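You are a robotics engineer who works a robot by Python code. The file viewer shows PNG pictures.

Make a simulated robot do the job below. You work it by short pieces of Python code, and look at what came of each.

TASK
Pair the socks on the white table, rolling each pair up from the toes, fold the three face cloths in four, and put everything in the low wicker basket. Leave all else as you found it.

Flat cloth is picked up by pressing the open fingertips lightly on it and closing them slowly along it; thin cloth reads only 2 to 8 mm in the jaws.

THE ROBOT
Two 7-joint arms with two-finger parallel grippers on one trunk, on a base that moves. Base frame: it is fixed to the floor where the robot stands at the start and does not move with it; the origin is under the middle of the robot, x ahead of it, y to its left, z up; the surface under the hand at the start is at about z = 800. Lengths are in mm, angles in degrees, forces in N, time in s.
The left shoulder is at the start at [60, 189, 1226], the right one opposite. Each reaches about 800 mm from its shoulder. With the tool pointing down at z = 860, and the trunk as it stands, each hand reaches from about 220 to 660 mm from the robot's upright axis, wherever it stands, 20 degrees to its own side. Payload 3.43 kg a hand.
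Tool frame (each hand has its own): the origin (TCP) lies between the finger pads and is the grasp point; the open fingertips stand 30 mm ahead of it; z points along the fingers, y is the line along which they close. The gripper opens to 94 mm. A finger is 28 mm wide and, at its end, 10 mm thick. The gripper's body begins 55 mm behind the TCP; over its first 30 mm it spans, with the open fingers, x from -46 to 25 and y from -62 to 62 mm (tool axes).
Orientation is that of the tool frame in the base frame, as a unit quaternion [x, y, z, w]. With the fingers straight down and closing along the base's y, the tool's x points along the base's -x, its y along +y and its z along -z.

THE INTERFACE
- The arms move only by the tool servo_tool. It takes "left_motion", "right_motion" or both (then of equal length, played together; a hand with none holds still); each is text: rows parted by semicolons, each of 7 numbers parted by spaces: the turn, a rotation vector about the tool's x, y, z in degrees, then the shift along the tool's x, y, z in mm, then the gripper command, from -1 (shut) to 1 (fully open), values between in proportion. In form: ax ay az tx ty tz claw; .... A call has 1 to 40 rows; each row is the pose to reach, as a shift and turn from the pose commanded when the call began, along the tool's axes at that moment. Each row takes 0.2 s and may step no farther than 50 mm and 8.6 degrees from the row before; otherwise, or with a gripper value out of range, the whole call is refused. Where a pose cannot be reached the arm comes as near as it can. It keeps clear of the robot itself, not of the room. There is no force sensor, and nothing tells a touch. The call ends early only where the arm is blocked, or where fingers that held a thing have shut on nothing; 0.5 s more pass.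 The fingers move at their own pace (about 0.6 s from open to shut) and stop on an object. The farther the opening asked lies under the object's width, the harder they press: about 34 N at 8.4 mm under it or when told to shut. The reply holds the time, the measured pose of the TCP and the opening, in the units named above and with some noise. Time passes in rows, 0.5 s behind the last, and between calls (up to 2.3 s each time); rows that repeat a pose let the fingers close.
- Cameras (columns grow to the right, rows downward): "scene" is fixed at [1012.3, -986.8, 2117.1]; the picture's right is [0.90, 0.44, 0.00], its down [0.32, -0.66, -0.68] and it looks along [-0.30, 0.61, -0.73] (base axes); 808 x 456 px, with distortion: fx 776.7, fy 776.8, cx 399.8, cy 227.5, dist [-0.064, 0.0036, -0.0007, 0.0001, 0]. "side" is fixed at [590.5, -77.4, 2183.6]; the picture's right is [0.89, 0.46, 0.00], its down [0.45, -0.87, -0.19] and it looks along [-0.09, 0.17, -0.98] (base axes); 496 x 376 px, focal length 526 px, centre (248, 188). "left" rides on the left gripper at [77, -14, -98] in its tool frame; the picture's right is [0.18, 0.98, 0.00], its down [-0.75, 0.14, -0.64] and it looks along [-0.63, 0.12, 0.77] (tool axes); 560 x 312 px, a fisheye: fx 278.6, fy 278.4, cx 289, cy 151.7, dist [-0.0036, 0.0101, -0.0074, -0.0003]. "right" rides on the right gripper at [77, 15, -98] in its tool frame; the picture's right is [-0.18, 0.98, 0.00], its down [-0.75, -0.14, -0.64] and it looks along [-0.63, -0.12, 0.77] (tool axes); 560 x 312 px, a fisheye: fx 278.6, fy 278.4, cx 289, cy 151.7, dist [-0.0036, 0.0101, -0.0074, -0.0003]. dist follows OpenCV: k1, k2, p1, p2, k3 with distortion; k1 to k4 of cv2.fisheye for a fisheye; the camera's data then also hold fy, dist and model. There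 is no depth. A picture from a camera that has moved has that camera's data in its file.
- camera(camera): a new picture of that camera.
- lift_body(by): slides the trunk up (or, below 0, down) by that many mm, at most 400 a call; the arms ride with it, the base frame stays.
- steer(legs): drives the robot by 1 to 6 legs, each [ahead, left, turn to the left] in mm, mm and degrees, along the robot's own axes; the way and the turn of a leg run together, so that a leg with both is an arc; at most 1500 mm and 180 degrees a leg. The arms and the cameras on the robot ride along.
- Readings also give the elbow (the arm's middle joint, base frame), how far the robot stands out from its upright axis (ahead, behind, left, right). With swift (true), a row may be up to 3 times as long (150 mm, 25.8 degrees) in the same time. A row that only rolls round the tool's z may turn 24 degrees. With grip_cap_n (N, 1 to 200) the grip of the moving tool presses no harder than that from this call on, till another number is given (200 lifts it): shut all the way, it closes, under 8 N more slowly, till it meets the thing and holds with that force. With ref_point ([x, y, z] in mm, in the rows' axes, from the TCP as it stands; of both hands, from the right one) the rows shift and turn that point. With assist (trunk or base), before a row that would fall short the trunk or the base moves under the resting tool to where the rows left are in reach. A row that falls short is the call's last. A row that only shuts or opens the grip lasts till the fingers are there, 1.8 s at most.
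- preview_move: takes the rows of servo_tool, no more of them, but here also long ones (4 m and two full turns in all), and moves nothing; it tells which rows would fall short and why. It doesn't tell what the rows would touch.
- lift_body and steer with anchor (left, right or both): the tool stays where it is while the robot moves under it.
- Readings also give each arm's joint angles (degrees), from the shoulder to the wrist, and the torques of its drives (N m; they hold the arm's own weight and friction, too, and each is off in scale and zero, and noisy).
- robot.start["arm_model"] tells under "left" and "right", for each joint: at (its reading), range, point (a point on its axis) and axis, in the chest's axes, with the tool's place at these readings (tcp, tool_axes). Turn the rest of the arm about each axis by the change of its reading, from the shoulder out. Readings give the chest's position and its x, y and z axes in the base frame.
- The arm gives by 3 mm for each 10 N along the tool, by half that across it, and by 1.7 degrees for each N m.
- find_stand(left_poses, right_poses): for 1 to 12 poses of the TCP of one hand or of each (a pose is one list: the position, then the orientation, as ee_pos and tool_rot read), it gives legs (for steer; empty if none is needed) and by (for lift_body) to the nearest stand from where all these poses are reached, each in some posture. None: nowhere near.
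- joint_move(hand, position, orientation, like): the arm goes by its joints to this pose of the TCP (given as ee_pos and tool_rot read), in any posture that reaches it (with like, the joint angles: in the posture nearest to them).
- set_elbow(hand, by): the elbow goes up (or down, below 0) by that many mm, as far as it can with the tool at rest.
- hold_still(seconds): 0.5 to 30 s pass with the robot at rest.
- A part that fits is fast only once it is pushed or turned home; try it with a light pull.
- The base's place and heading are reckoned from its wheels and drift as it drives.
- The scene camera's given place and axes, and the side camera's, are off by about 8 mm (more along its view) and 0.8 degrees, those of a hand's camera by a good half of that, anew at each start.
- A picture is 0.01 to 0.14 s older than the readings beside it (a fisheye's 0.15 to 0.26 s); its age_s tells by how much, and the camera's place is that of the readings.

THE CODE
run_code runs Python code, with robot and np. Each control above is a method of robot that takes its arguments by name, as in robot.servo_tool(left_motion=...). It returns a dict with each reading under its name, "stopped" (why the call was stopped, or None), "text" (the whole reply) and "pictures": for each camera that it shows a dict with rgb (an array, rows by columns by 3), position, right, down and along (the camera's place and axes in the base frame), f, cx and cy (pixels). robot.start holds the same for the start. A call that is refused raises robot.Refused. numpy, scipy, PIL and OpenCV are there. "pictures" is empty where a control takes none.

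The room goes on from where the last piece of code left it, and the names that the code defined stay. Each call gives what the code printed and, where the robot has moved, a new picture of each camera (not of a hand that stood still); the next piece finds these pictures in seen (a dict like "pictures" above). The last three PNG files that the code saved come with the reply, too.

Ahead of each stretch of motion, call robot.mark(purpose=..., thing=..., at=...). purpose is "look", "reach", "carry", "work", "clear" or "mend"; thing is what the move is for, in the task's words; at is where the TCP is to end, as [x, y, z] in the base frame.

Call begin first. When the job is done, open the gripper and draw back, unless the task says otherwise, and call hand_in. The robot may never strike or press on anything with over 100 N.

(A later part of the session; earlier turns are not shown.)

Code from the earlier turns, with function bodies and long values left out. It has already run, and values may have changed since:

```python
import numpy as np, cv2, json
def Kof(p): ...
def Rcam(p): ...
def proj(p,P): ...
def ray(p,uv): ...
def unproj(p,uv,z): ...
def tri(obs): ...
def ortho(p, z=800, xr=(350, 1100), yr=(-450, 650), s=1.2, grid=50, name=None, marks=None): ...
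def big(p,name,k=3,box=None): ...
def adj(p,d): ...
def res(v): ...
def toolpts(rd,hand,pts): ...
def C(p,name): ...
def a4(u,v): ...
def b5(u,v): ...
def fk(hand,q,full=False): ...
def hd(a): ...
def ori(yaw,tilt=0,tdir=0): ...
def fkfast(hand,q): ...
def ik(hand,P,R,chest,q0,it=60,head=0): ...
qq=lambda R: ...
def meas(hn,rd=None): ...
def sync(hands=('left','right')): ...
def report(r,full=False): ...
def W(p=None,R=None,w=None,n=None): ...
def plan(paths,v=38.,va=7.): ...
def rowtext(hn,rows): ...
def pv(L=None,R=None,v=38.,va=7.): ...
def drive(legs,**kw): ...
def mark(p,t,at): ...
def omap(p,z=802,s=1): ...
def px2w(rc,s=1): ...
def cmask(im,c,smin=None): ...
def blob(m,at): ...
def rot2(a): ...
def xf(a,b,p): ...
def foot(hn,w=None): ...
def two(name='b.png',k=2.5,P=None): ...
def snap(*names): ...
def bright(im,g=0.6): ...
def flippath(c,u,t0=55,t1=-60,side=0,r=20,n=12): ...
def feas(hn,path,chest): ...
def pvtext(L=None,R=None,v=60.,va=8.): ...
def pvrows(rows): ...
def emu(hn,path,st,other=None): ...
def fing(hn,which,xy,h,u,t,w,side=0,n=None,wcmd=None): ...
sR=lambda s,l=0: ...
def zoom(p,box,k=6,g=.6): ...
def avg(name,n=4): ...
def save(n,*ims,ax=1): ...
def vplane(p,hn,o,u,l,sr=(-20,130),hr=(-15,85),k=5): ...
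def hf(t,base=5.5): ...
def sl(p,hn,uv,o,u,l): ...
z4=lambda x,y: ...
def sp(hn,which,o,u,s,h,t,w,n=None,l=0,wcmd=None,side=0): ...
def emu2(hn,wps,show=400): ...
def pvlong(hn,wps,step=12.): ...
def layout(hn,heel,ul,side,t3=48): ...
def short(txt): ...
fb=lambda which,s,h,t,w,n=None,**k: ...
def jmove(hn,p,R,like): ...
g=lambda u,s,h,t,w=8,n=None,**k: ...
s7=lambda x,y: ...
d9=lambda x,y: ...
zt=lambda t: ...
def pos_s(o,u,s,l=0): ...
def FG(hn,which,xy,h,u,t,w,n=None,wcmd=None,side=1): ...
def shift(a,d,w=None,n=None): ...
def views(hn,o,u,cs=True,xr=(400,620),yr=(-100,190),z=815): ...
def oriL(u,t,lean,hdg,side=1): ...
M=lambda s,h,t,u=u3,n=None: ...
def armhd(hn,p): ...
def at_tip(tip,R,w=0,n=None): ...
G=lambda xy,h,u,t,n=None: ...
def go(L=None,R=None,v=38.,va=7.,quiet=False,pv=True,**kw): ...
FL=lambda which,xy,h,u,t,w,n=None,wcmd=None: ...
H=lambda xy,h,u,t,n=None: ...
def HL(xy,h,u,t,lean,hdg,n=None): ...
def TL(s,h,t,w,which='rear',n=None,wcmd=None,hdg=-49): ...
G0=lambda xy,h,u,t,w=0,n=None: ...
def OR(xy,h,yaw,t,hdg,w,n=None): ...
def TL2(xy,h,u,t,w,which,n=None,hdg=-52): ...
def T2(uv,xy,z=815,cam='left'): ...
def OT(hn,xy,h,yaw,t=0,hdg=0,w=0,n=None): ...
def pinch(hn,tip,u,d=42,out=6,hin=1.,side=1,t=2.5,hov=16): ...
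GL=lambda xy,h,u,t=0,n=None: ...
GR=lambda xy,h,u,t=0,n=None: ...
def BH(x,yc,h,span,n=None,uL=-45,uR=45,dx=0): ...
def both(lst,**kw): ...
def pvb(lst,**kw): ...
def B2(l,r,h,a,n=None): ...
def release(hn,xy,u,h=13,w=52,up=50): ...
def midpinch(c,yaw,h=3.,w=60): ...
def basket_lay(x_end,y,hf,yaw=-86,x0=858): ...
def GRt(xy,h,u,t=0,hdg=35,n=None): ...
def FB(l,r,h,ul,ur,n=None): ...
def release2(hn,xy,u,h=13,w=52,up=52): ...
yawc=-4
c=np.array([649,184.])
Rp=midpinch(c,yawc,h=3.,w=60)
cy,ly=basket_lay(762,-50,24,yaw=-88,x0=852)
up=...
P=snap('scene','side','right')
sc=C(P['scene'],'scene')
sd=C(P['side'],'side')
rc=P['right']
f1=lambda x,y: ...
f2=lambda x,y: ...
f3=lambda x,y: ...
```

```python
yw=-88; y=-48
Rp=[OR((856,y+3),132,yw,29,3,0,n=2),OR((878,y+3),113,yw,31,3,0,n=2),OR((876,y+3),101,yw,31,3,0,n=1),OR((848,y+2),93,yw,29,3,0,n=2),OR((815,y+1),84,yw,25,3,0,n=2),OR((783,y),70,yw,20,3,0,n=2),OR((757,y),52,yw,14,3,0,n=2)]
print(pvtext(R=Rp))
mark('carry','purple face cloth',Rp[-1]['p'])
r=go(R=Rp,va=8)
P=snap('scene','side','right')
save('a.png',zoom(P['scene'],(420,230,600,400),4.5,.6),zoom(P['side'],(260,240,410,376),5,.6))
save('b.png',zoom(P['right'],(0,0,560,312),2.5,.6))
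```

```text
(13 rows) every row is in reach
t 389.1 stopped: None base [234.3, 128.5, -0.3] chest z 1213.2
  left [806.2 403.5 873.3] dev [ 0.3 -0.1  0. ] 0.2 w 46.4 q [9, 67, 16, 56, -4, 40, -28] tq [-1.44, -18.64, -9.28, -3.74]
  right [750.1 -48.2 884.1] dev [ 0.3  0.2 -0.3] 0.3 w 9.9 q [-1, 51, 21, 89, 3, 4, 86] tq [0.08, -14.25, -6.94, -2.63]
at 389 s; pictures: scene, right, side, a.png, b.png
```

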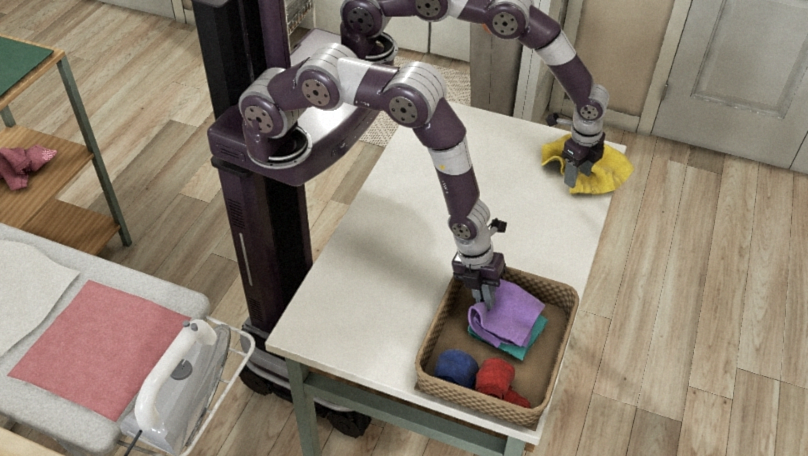

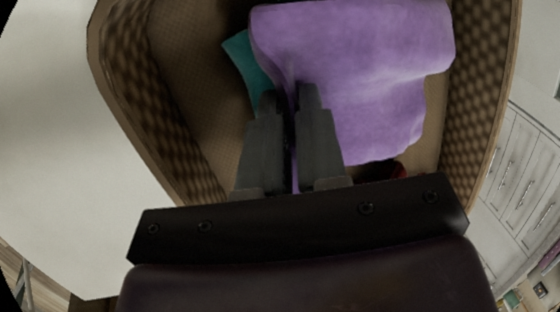

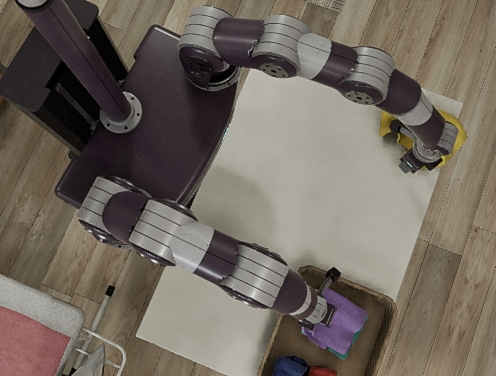

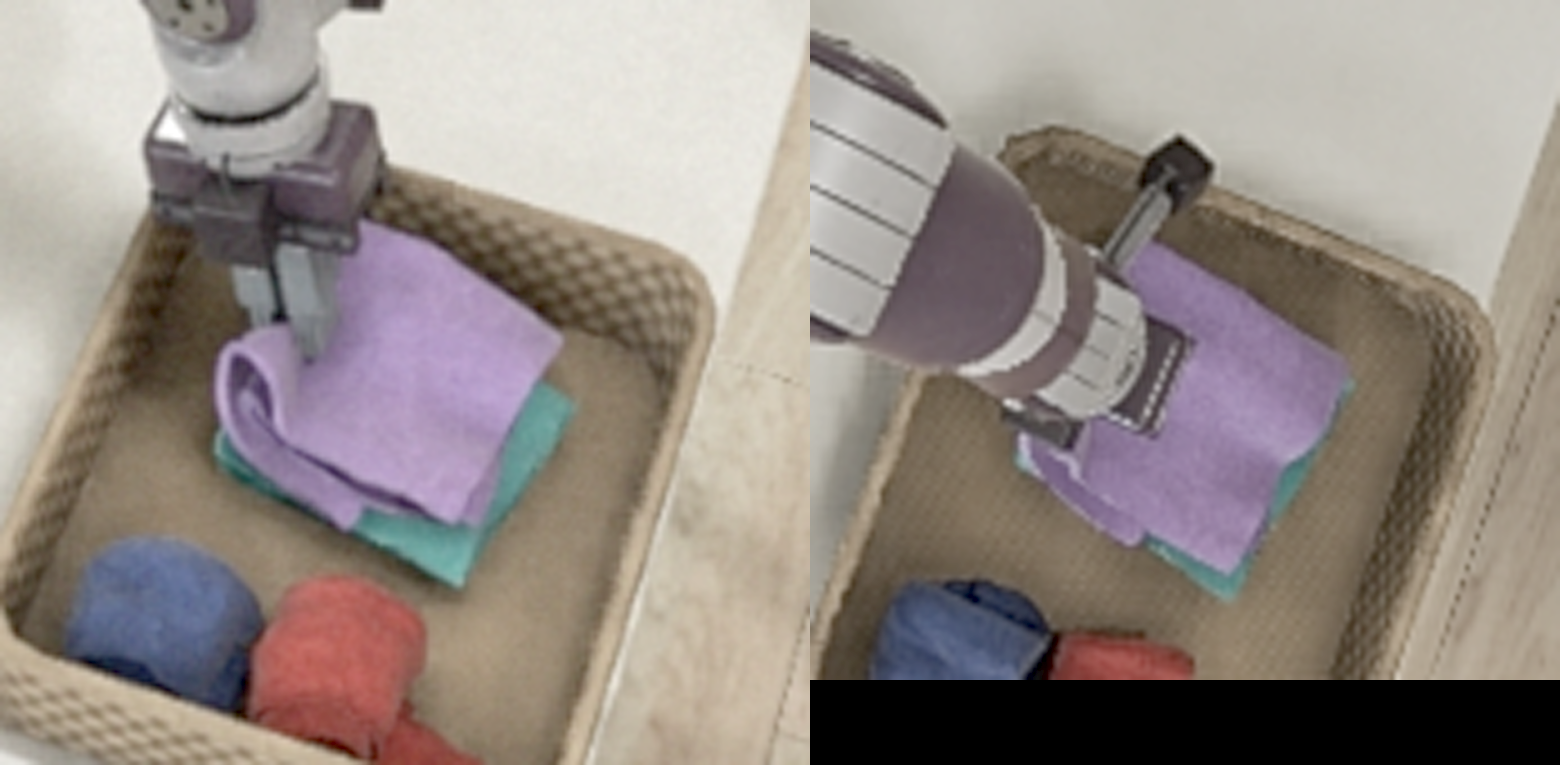

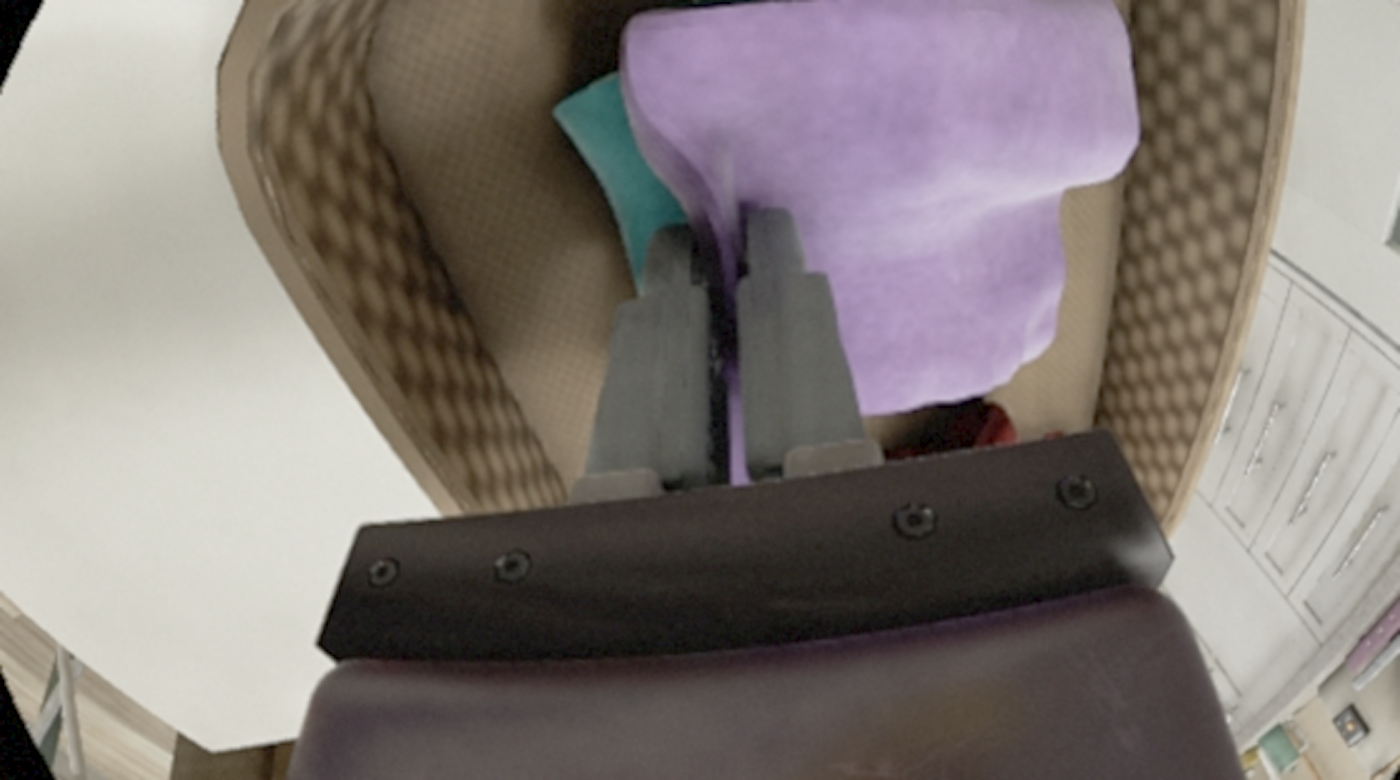

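```python
P={n:avg(n,10) for n in('scene','side')}
save('a.png',zoom(P['scene'],(462,295,552,365),9,.75),zoom(P['side'],(298,305,368,365),11,.7))
```

```text
at 389 s; pictures: a.png
```

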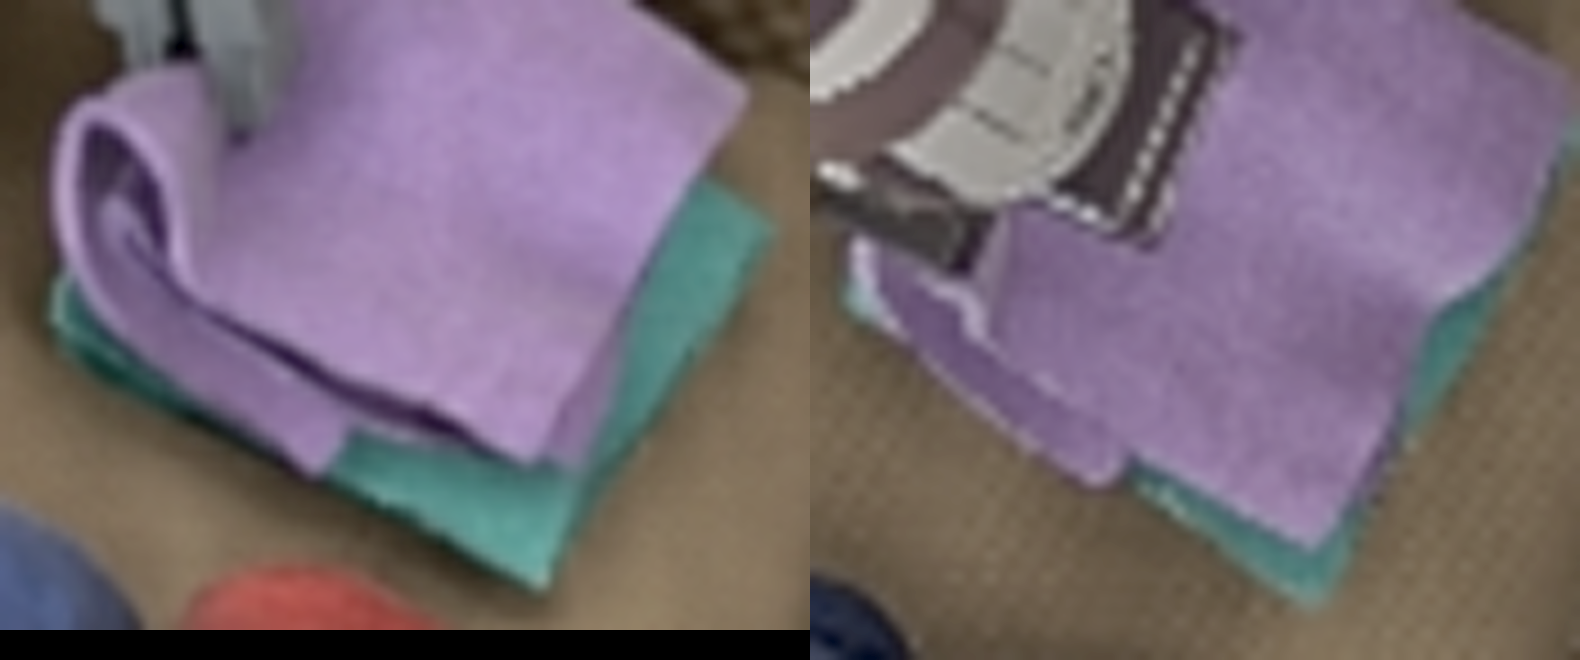

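```python
sc=C(P['scene'],'scene'); sd=C(P['side'],'side')
f1=lambda x,y:(462+x/9-.5,295+y/9-.5); f2=lambda x,y:(298+(x-810)/11-.5,305+y/11-.5)
pts=[]
for nm,a,b in [('top corner',(532,460),(1310,548)),('kink',(190,290),(985,345)),('loop top',(100,112),(935,285)),('loop near',(62,200),(858,262)),('low',(150,360),(945,390)),('bottom corner',(318,474),(1100,487)),('b2',(348,432),(1130,452)),('inner corner',(580,465),(1350,520))]:
    X,e=tri([(sc,f1(*a)),(sd,f2(*b))]); pts.append(X); print(nm,X,e)
print(np.cumsum([np.linalg.norm(pts[i+1]-pts[i]) for i in range(5)]))
```

```text
top corner [ 848.4 -107.4  840.7] [0.9, 0.9]
kink [ 765.2 -101.   844.9] [0.0, 0.0]
loop top [741.2 -95.2 889.6] [3.5, 3.5]
loop near [731.8 -97.4 854. ] [0.2, 0.2]
low [ 762.5 -114.1  833. ] [0.5, 0.5]
bottom corner [ 804.7 -117.5  820. ] [0.3, 0.3]
b2 [ 807.  -107.4  824.8] [0.6, 0.6]
inner corner [856.4 -98.  831.4] [1.8, 1.8]
[ 83.55142129 134.61735906 171.50312867 212.27542319 256.563119  ]
at 389 s; pictures: none, as the robot has not moved
```

```python
Rp=[OR((749,y),45,yw,24,3,0,n=3),OR((739,y),37,yw,34,3,0,n=3)]
print(pvtext(R=Rp))
mark('work','purple face cloth',Rp[-1]['p'])
r=go(R=Rp,va=8)
P={n:avg(n,4) for n in('scene','side','right')}
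save('a.png',zoom(P['scene'],(440,265,570,365),6.5,.7),zoom(P['side'],(285,280,385,365),7.5,.7))
save('b.png',zoom(P['right'],(0,0,560,312),2,.6))
```

```text
(6 rows) every row is in reach
t 391.0 stopped: None base [234.3, 128.5, -0.3] chest z 1213.2
  left [806.1 403.5 873.4] dev [ 0.2 -0.1  0.1] 0.2 w 46.4 q [9, 67, 15, 56, -4, 40, -28] tq [-1.42, -17.74, -9.06, -4.39]
  right [723.  -48.6 864.8] dev [ 0.8  0.3 -0.4] 0.3 w 9.9 q [-1, 48, 34, 98, -3, -34, 91] tq [0.7, -11.81, -5.57, -0.91]
at 391 s; pictures: scene, right, side, a.png, b.png
```

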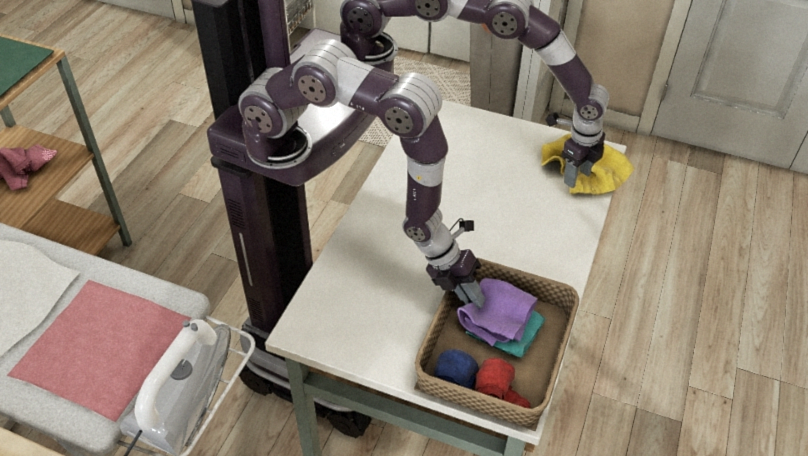

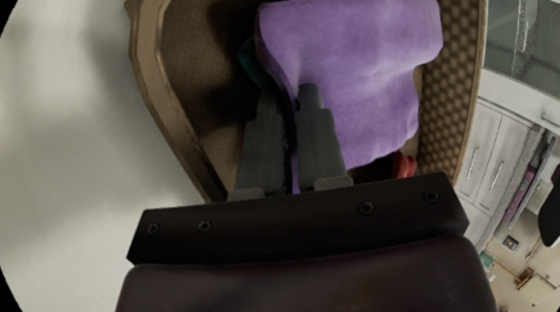

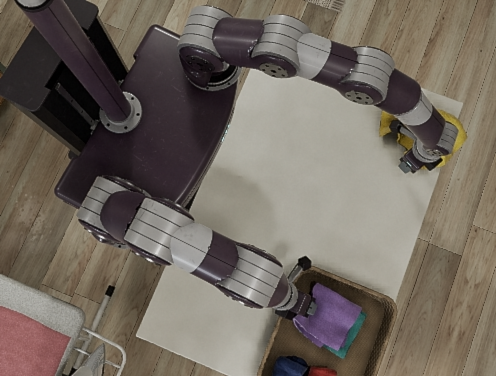

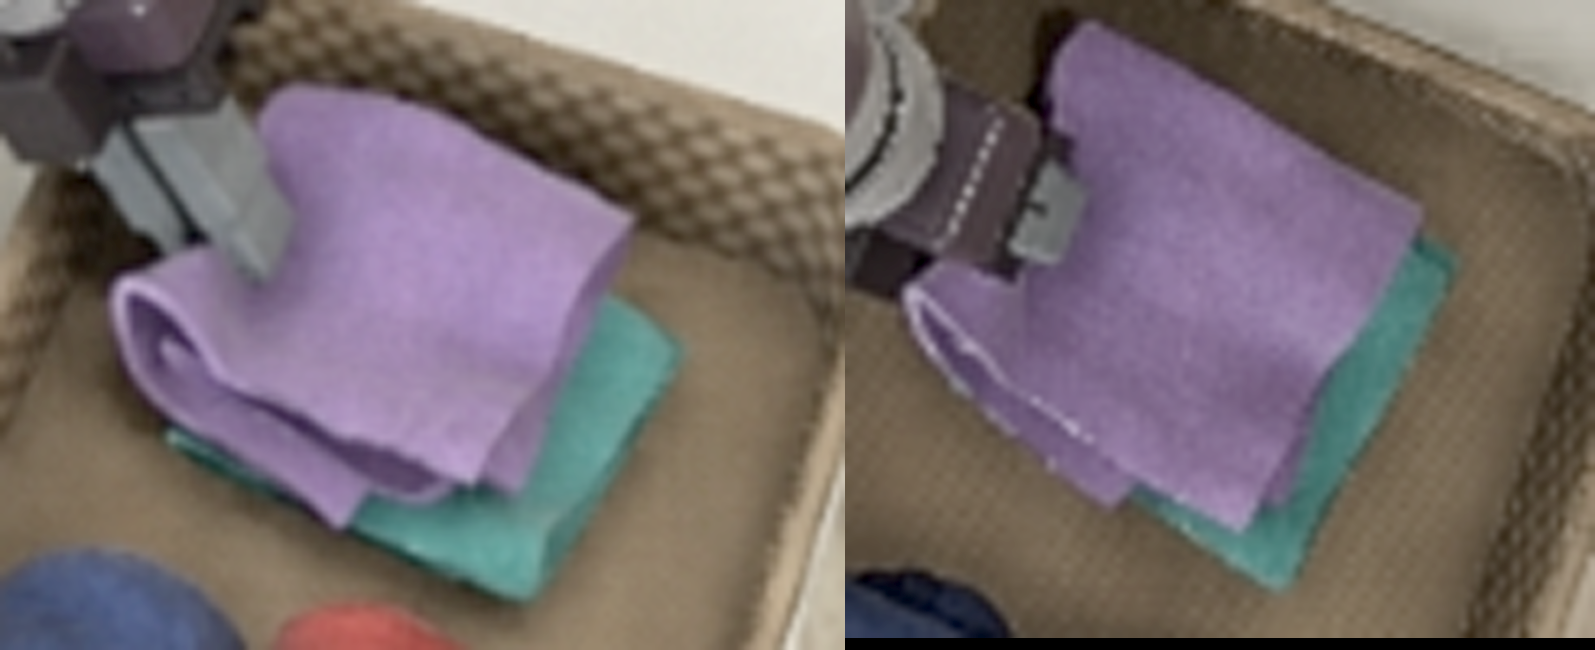

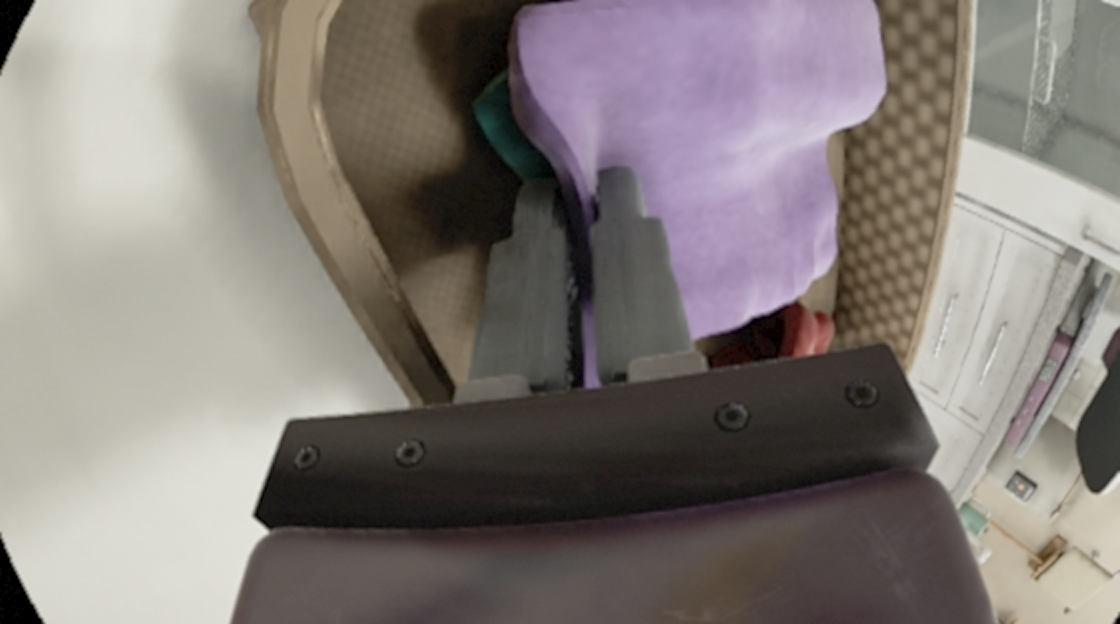

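```python
sc=C(P['scene'],'scene'); sd=C(P['side'],'side')
f1=lambda x,y:(440+x/6.5-.5,265+y/6.5-.5); f2=lambda x,y:(285+(x-845)/7.5-.5,280+y/7.5-.5)
for nm,a,b in [('top corner',(474,482),(1243,530)),('loop near',(115,295),(908,295)),('bottom corner',(341,528),(1112,508)),('inner corner',(518,492),(1285,510)),('tube far',(633,215),(1422,212)),('tube near',(285,92),(1085,22)),('teal fr',(525,600),(1280,590)),('teal fl',(683,350),(1458,270))]:
    X,e=tri([(sc,f1(*a)),(sd,f2(*b))]); print(nm,X,e)
```

```text
top corner [ 830.1 -104.8  849.6] [0.2, 0.2]
loop near [703.3 -87.3 847.9] [0.1, 0.1]
bottom corner [ 794.8 -118.4  819.9] [0.1, 0.1]
inner corner [841.8 -93.4 837.1] [0.2, 0.2]
tube far [839.4  11.  853.4] [0.1, 0.1]
tube near [718.2  17.7 841.3] [0.5, 0.5]
teal fr [ 854.9 -117.   818.4] [0.2, 0.2]
teal fl [866.3   2.  808.7] [0.3, 0.3]
at 391 s; pictures: none, as the robot has not moved
```

```python
t=np.radians(34); ey=np.array([np.cos(t),np.sin(t)]); ez=np.array([np.sin(t),-np.cos(t)])
m0=np.array([739,37.]); m1=m0+ey*8; m2=m1-ez*42+ey*3
Rp=[OR((m1[0],y),m1[1],yw,34,3,32,n=3),OR((m2[0],y),m2[1],yw,32,3,36,n=3),OR((690,y+6),125,yw+4,16,3,44,n=4)]
print(m1,m2,pvtext(R=Rp))
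mark('clear','purple face cloth',Rp[-1]['p'])
r=go(R=Rp,va=8)
P={n:avg(n,4) for n in('scene','side','right')}
save('a.png',zoom(P['scene'],(440,265,570,365),6.5,.7),zoom(P['side'],(285,280,385,365),7.5,.7))
save('b.png',zoom(P['right'],(0,0,560,312),2,.6))
```

```text
[745.63230058  41.47354323] [724.63331135  77.97069999] (10 rows) every row is in reach
t 393.7 stopped: None base [234.3, 128.5, -0.3] chest z 1213.2
  left [806.6 403.6 873.5] dev [0.7 0.  0.2] 0.2 w 46.4 q [9, 67, 15, 56, -4, 40, -28] tq [-1.57, -18.3, -8.9, -3.76]
  right [682.7 -42.2 957. ] dev [ 1.   0.2 -0.1] 0.3 w 44.9 q [-2, 31, 26, 110, -3, -2, 90] tq [0.57, -11.22, -7.12, -2.62]
at 394 s; pictures: scene, right, side, a.png, b.png
```

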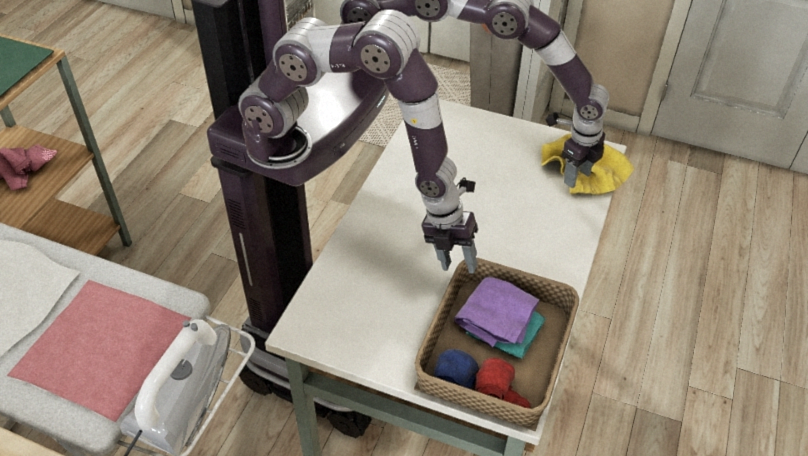

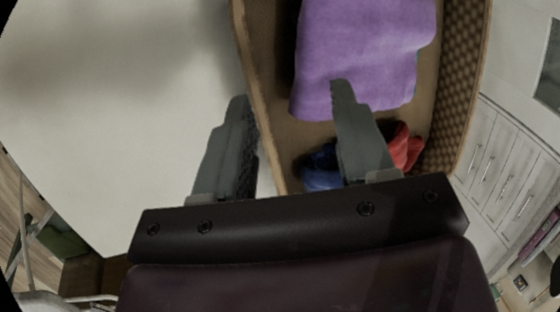

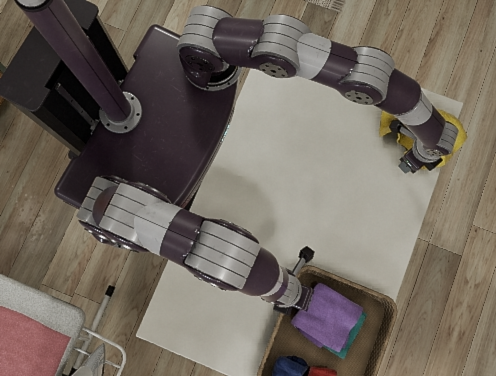

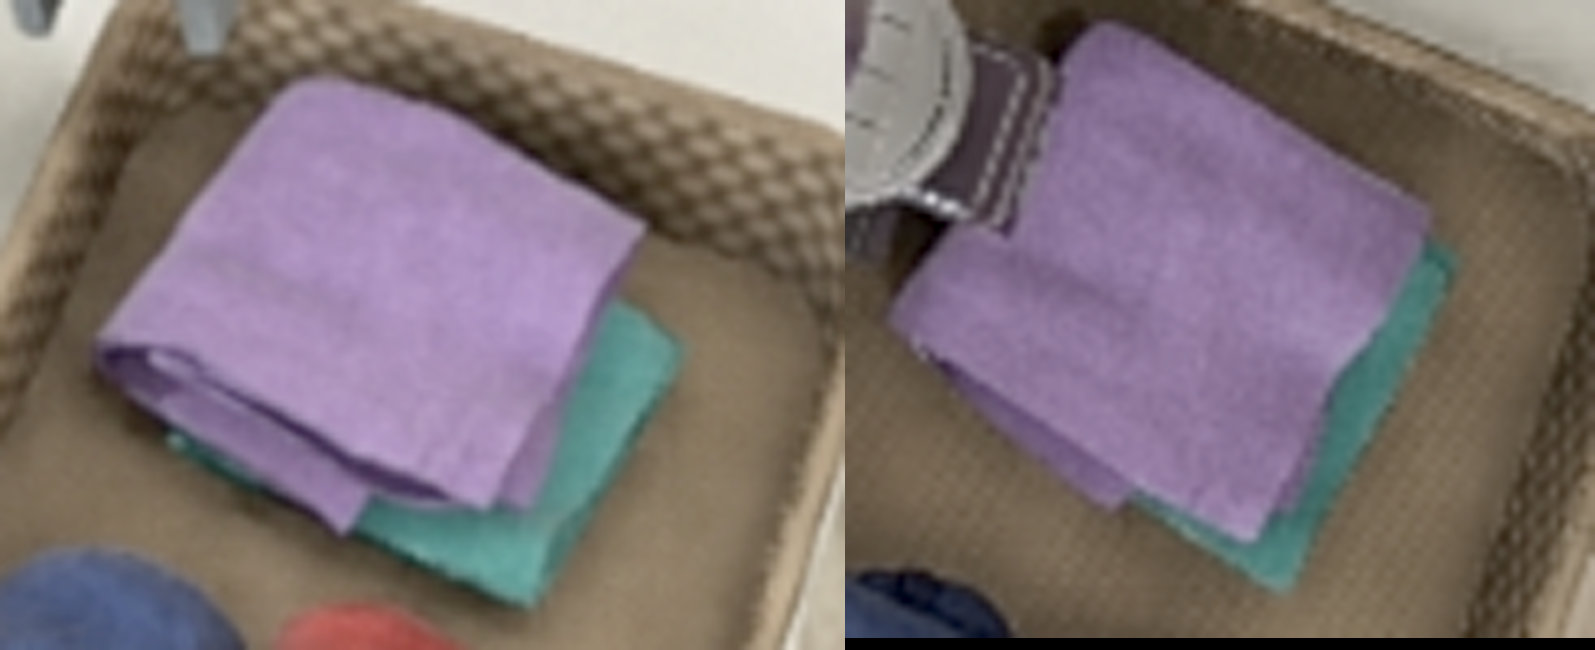

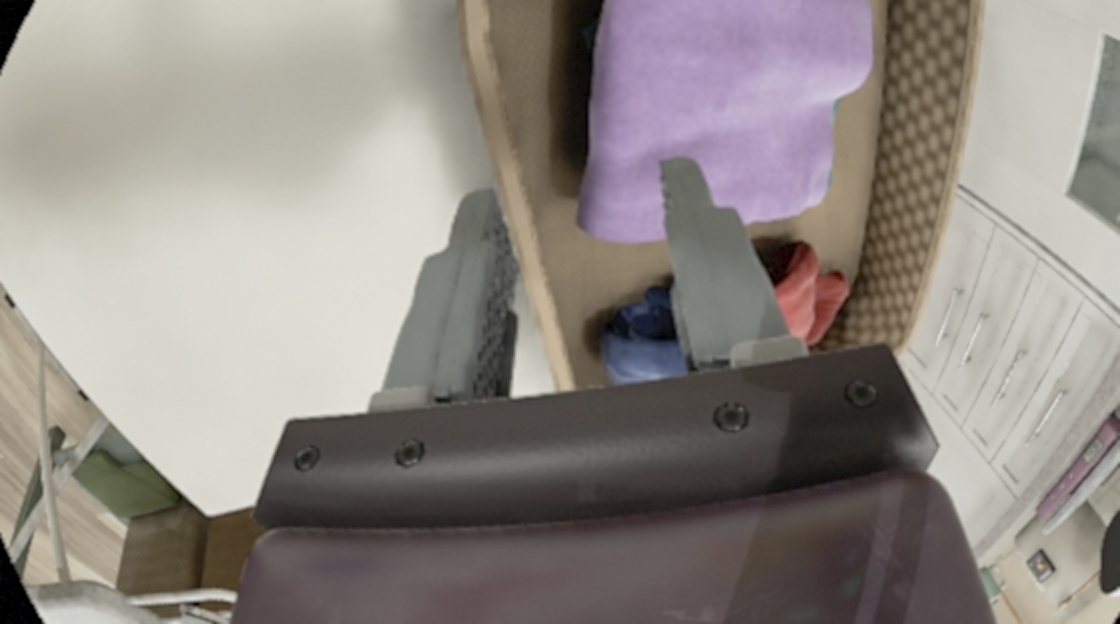

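```python
Y=np.array([799,391.]); uy=62
path=pinch('left',Y,uy,d=40,out=8,hin=1.4,hov=24)
print(pvtext(L=path))
mark('reach','yellow face cloth',path[-1]['p'])
r=go(L=path,grip_cap_n=12)
P=snap('left')
save('b.png',zoom(P['left'],(100,0,500,230),3,.6))
```

```text
(13 rows) every row is in reach
t 397.0 stopped: None base [234.3, 128.5, -0.3] chest z 1213.0
  left [818.4 424.2 832.9] dev [2.2 0.8 4.1] 0.4 w 13.3 q [11, 78, 12, 46, -3, 42, -36] tq [-2.76, -14.26, -6.17, -2.1]
  right [682.  -42.3 956.9] dev [ 0.3  0.1 -0.2] 0.2 w 44.9 q [-2, 32, 24, 110, -6, -2, 92] tq [0.36, -11.68, -7.42, -2.6]
at 397 s; pictures: scene, left, side, b.png
```

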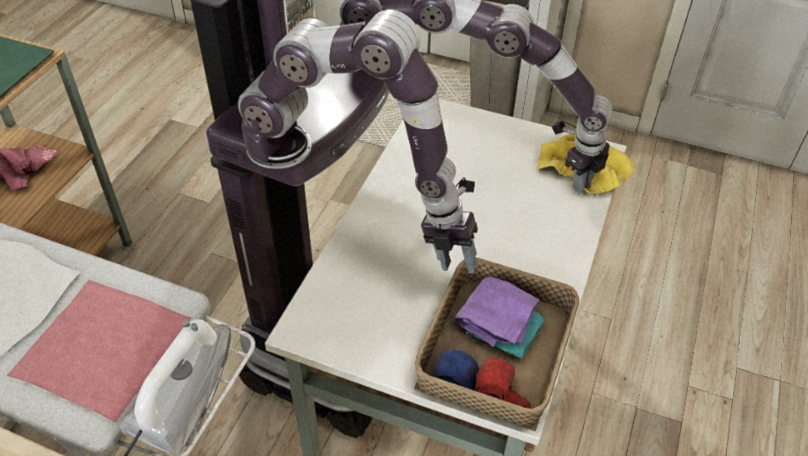

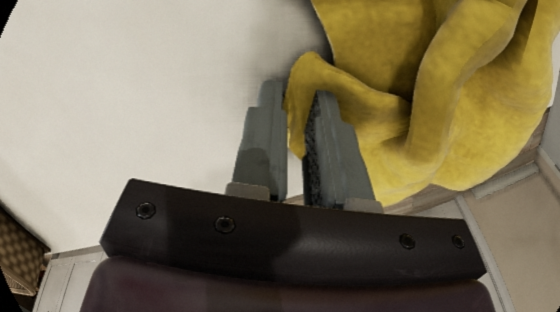

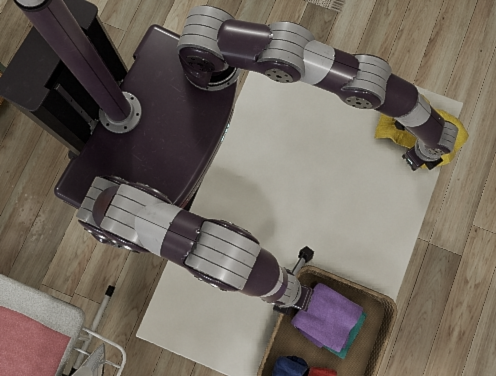

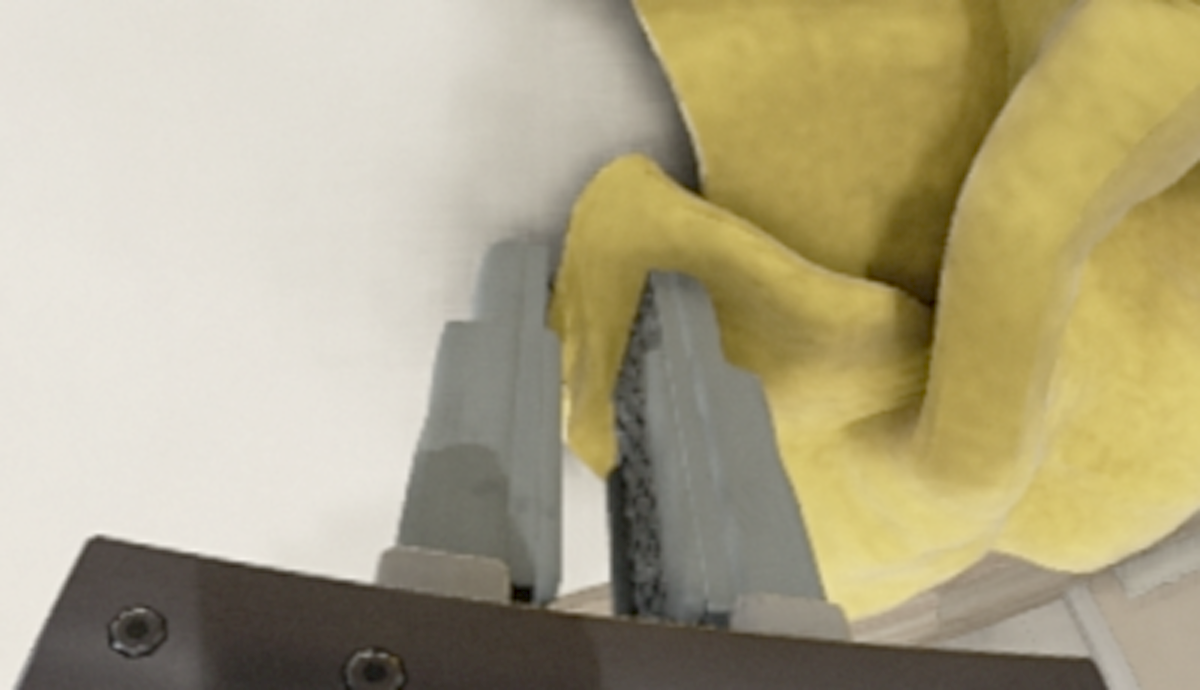

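```python
def GLt(xy,h,u,t=0,hdg=-5,n=None): return OT('left',xy,h,u+270,t,hdg,0,n)
lift=[GLt((808,418),50,58,3,10),GLt((770,380),165,30,12,8),GLt((745,300),275,-5,25,-2),GLt((755,215),312,-32,32,-12)]
print(pvtext(L=lift))
mark('work','yellow face cloth',lift[-1]['p'])
r=go(L=lift,v=42,va=8)
P=snap('scene','side','left','right')
save('a.png',zoom(P['scene'],(450,70,660,280),3.6,.6),zoom(P['side'],(290,110,480,290),4.2,.6))
save('b.png',zoom(P['left'],(0,0,560,312),1.5,.6),zoom(P['right'],(0,0,560,312),1.5,.6))
```

```text
(15 rows) every row is in reach
t 401.0 stopped: None base [234.3, 128.5, -0.3] chest z 1213.1
  left [ 739.7  218.4 1135.2] dev [ 0.3  0.1 -0.5] 0.3 w 3.2 q [-13, 7, 26, 103, -2, 11, -107] tq [-1.44, -10.73, -8.15, -4.59]
  right [682.3 -42.7 956.7] dev [ 0.6 -0.3 -0.4] 0.3 w 44.9 q [-2, 32, 24, 110, -6, -2, 92] tq [0.2, -11.58, -6.99, -2.51]
at 401 s; pictures: scene, left, side, a.png, b.png
```

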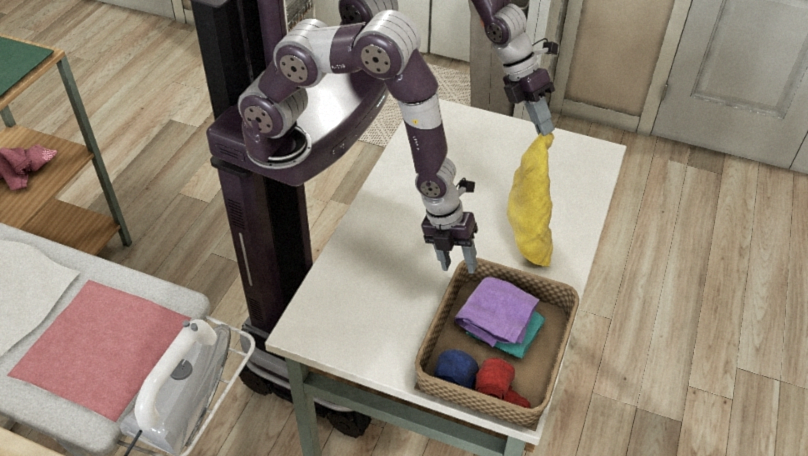

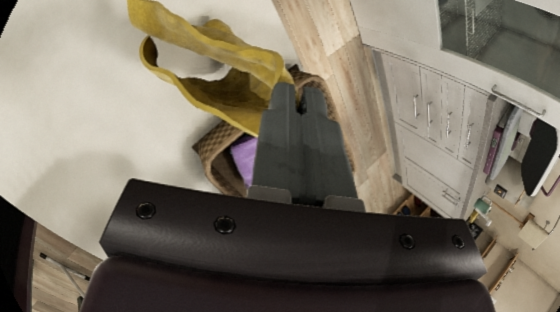

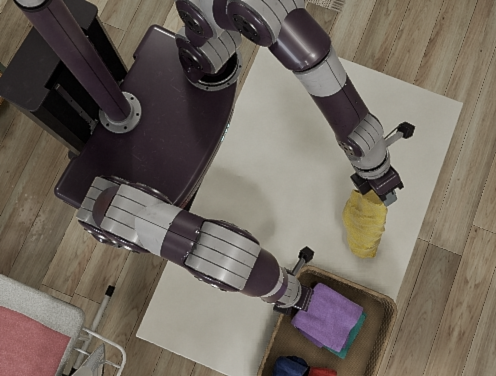

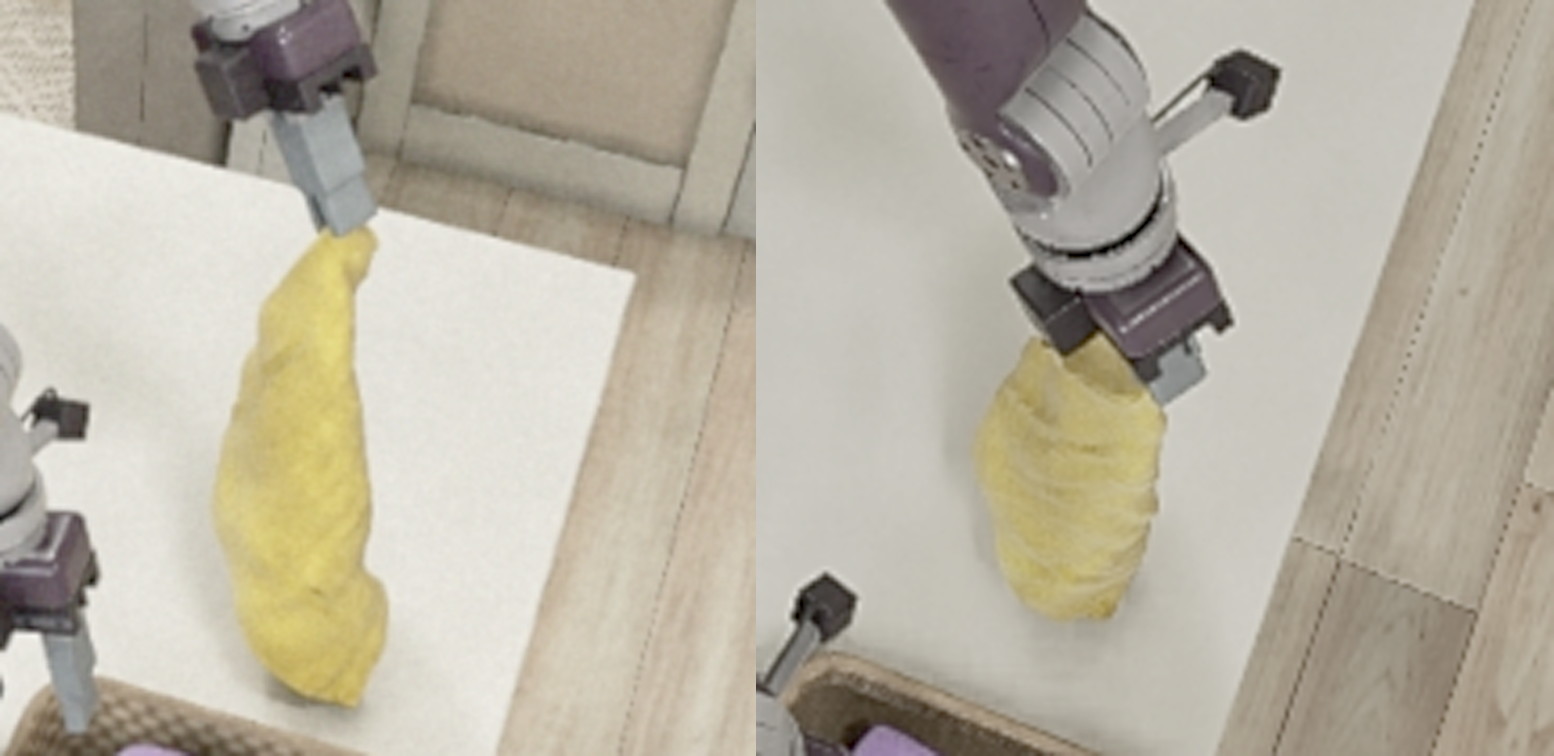

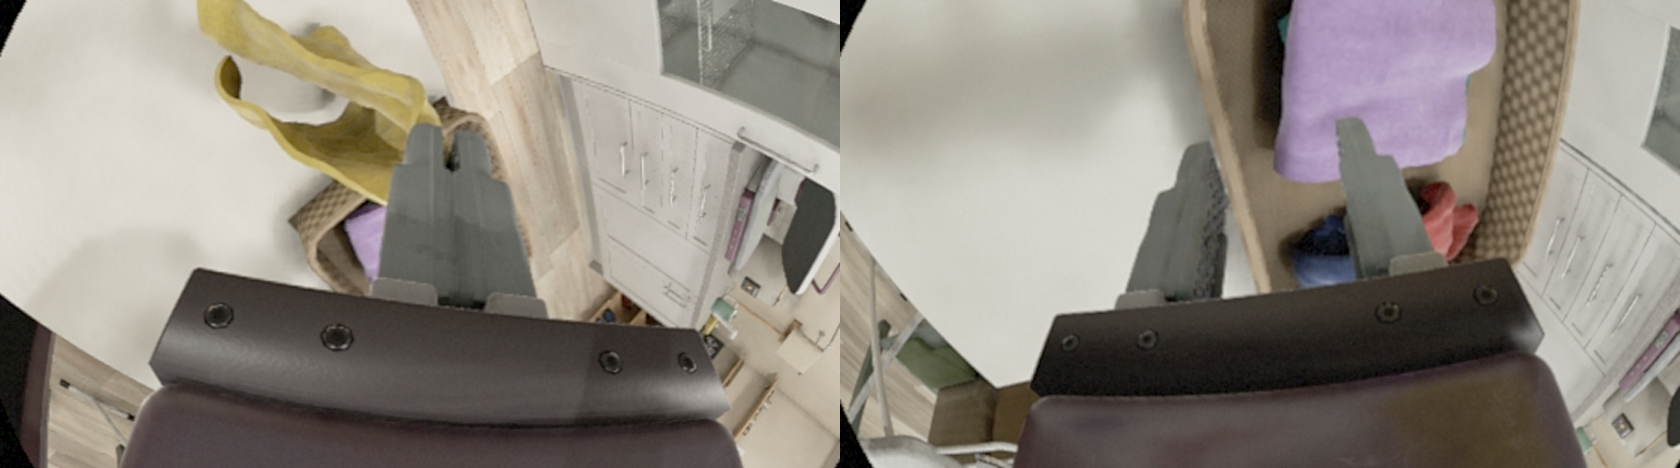

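```python
P={n:avg(n,3) for n in('scene','side','left')}
p,R_=meas('left'); tipL=p+R_.apply([0,0,30]); print(tipL)
lc=P['left']
for nm,uv,L in [('D',(137,4),215),('D2',(132,22),215),('B',(150,40),215),('B2',(143,52),205),('Bmid',(200,100),120),('Dmid',(215,45),120)]:
    d=ray(lc,uv)[0]; o=lc['position']; b=d@(o-tipL); c_=(o-tipL)@(o-tipL)-L*L; s=-b+np.sqrt(b*b-c_); print(nm,(o+s*d).round())
save('b.png',zoom(lc,(100,0,380,170),5,.6))
save('a.png',zoom(P['scene'],(490,110,580,275),5,.6),zoom(P['side'],(325,165,415,270),8,.6))
```

```text
[ 755.18702488  214.96046748 1109.73783834]
D [724. 296. 913.]
D2 [710. 282. 911.]
B [715. 252. 902.]
B2 [702. 248. 914.]
Bmid [723. 197. 996.]
Dmid [759. 231. 991.]
at 405 s; pictures: b.png, a.png
```

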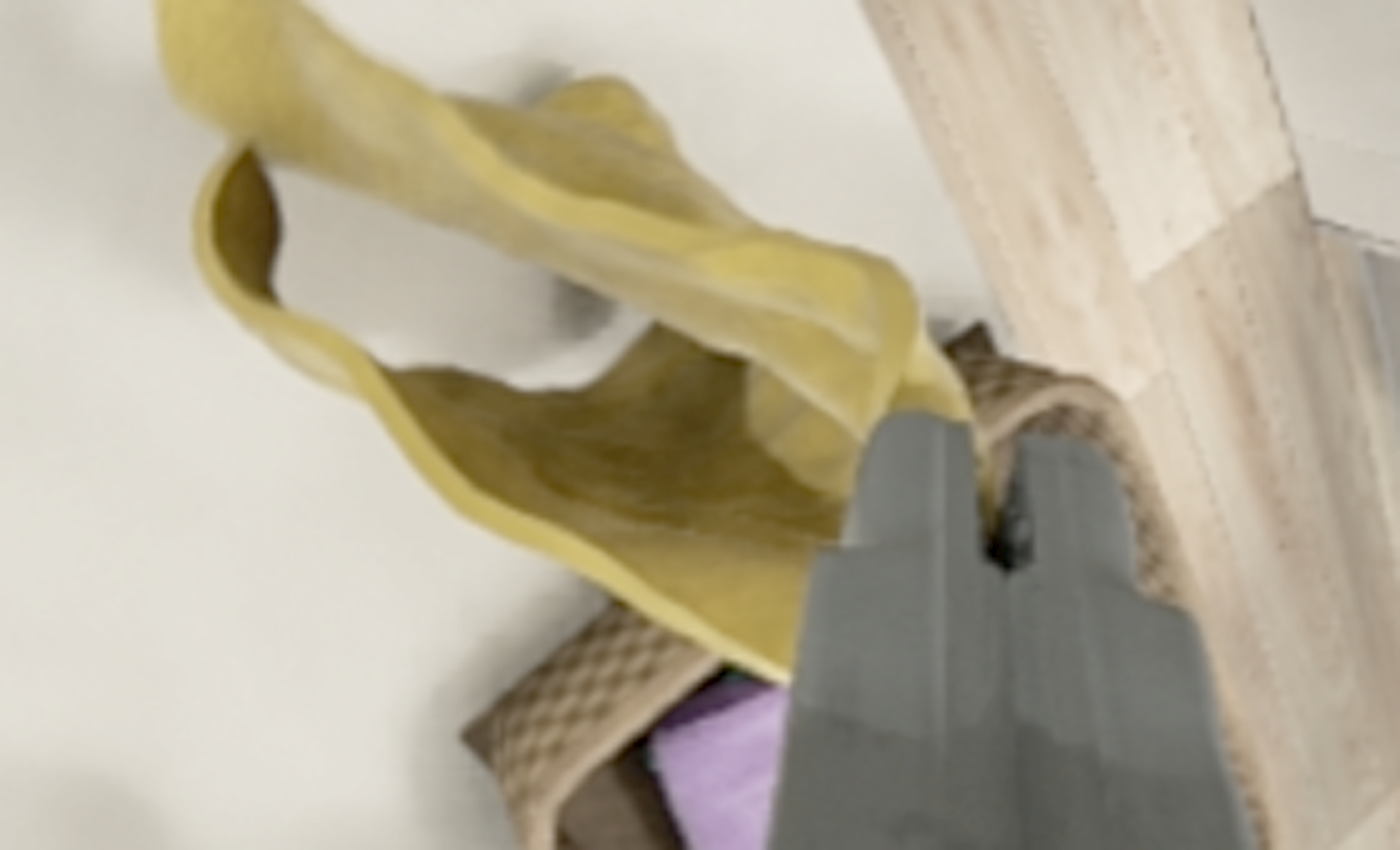

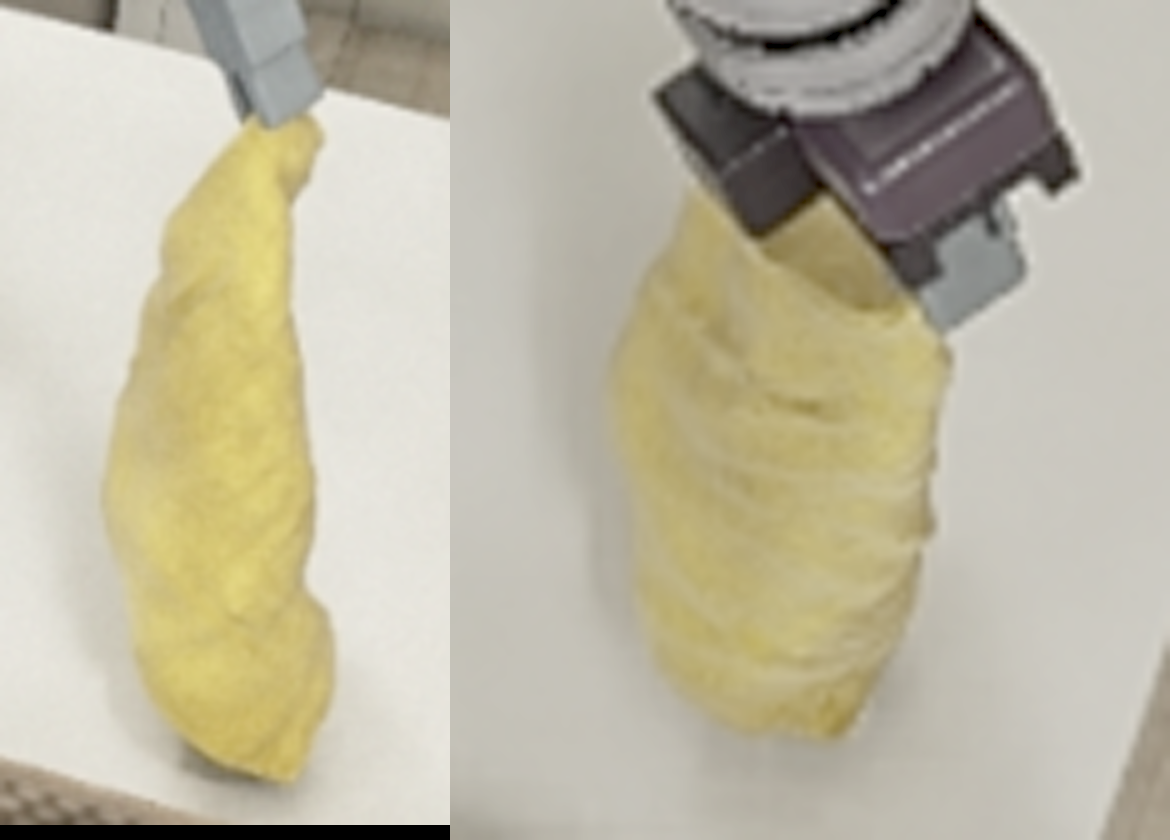

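```python
turn=[GLt((768,200),328,10,33,-14),GLt((780,182),330,55,34,-16),GLt((788,168),328,98,35,-17)]
print(pvtext(L=turn))
mark('work','yellow face cloth',turn[-1]['p'])
r=go(L=turn,va=8.4)
P=snap('scene','side','left')
save('a.png',zoom(P['scene'],(490,110,640,300),4,.6),zoom(P['side'],(310,150,440,290),5.5,.6))
save('b.png',zoom(P['left'],(0,0,560,312),2,.6))
```

```text
(18 rows) every row is in reach
t 408.9 stopped: None base [234.3, 128.5, -0.3] chest z 1213.1
  left [ 771.8  172.7 1150.1] dev [ 0.3 -0.3 -0.8] 0.4 w 3.2 q [-17, 13, 24, 96, 0, 13, 26] tq [-1.7, -11.93, -9.03, -4.87]
  right [682.4 -42.8 956.7] dev [ 0.7 -0.4 -0.4] 0.3 w 44.9 q [-2, 32, 24, 110, -6, -2, 92] tq [0.69, -11.52, -7.08, -2.83]
at 409 s; pictures: scene, left, side, a.png, b.png
```

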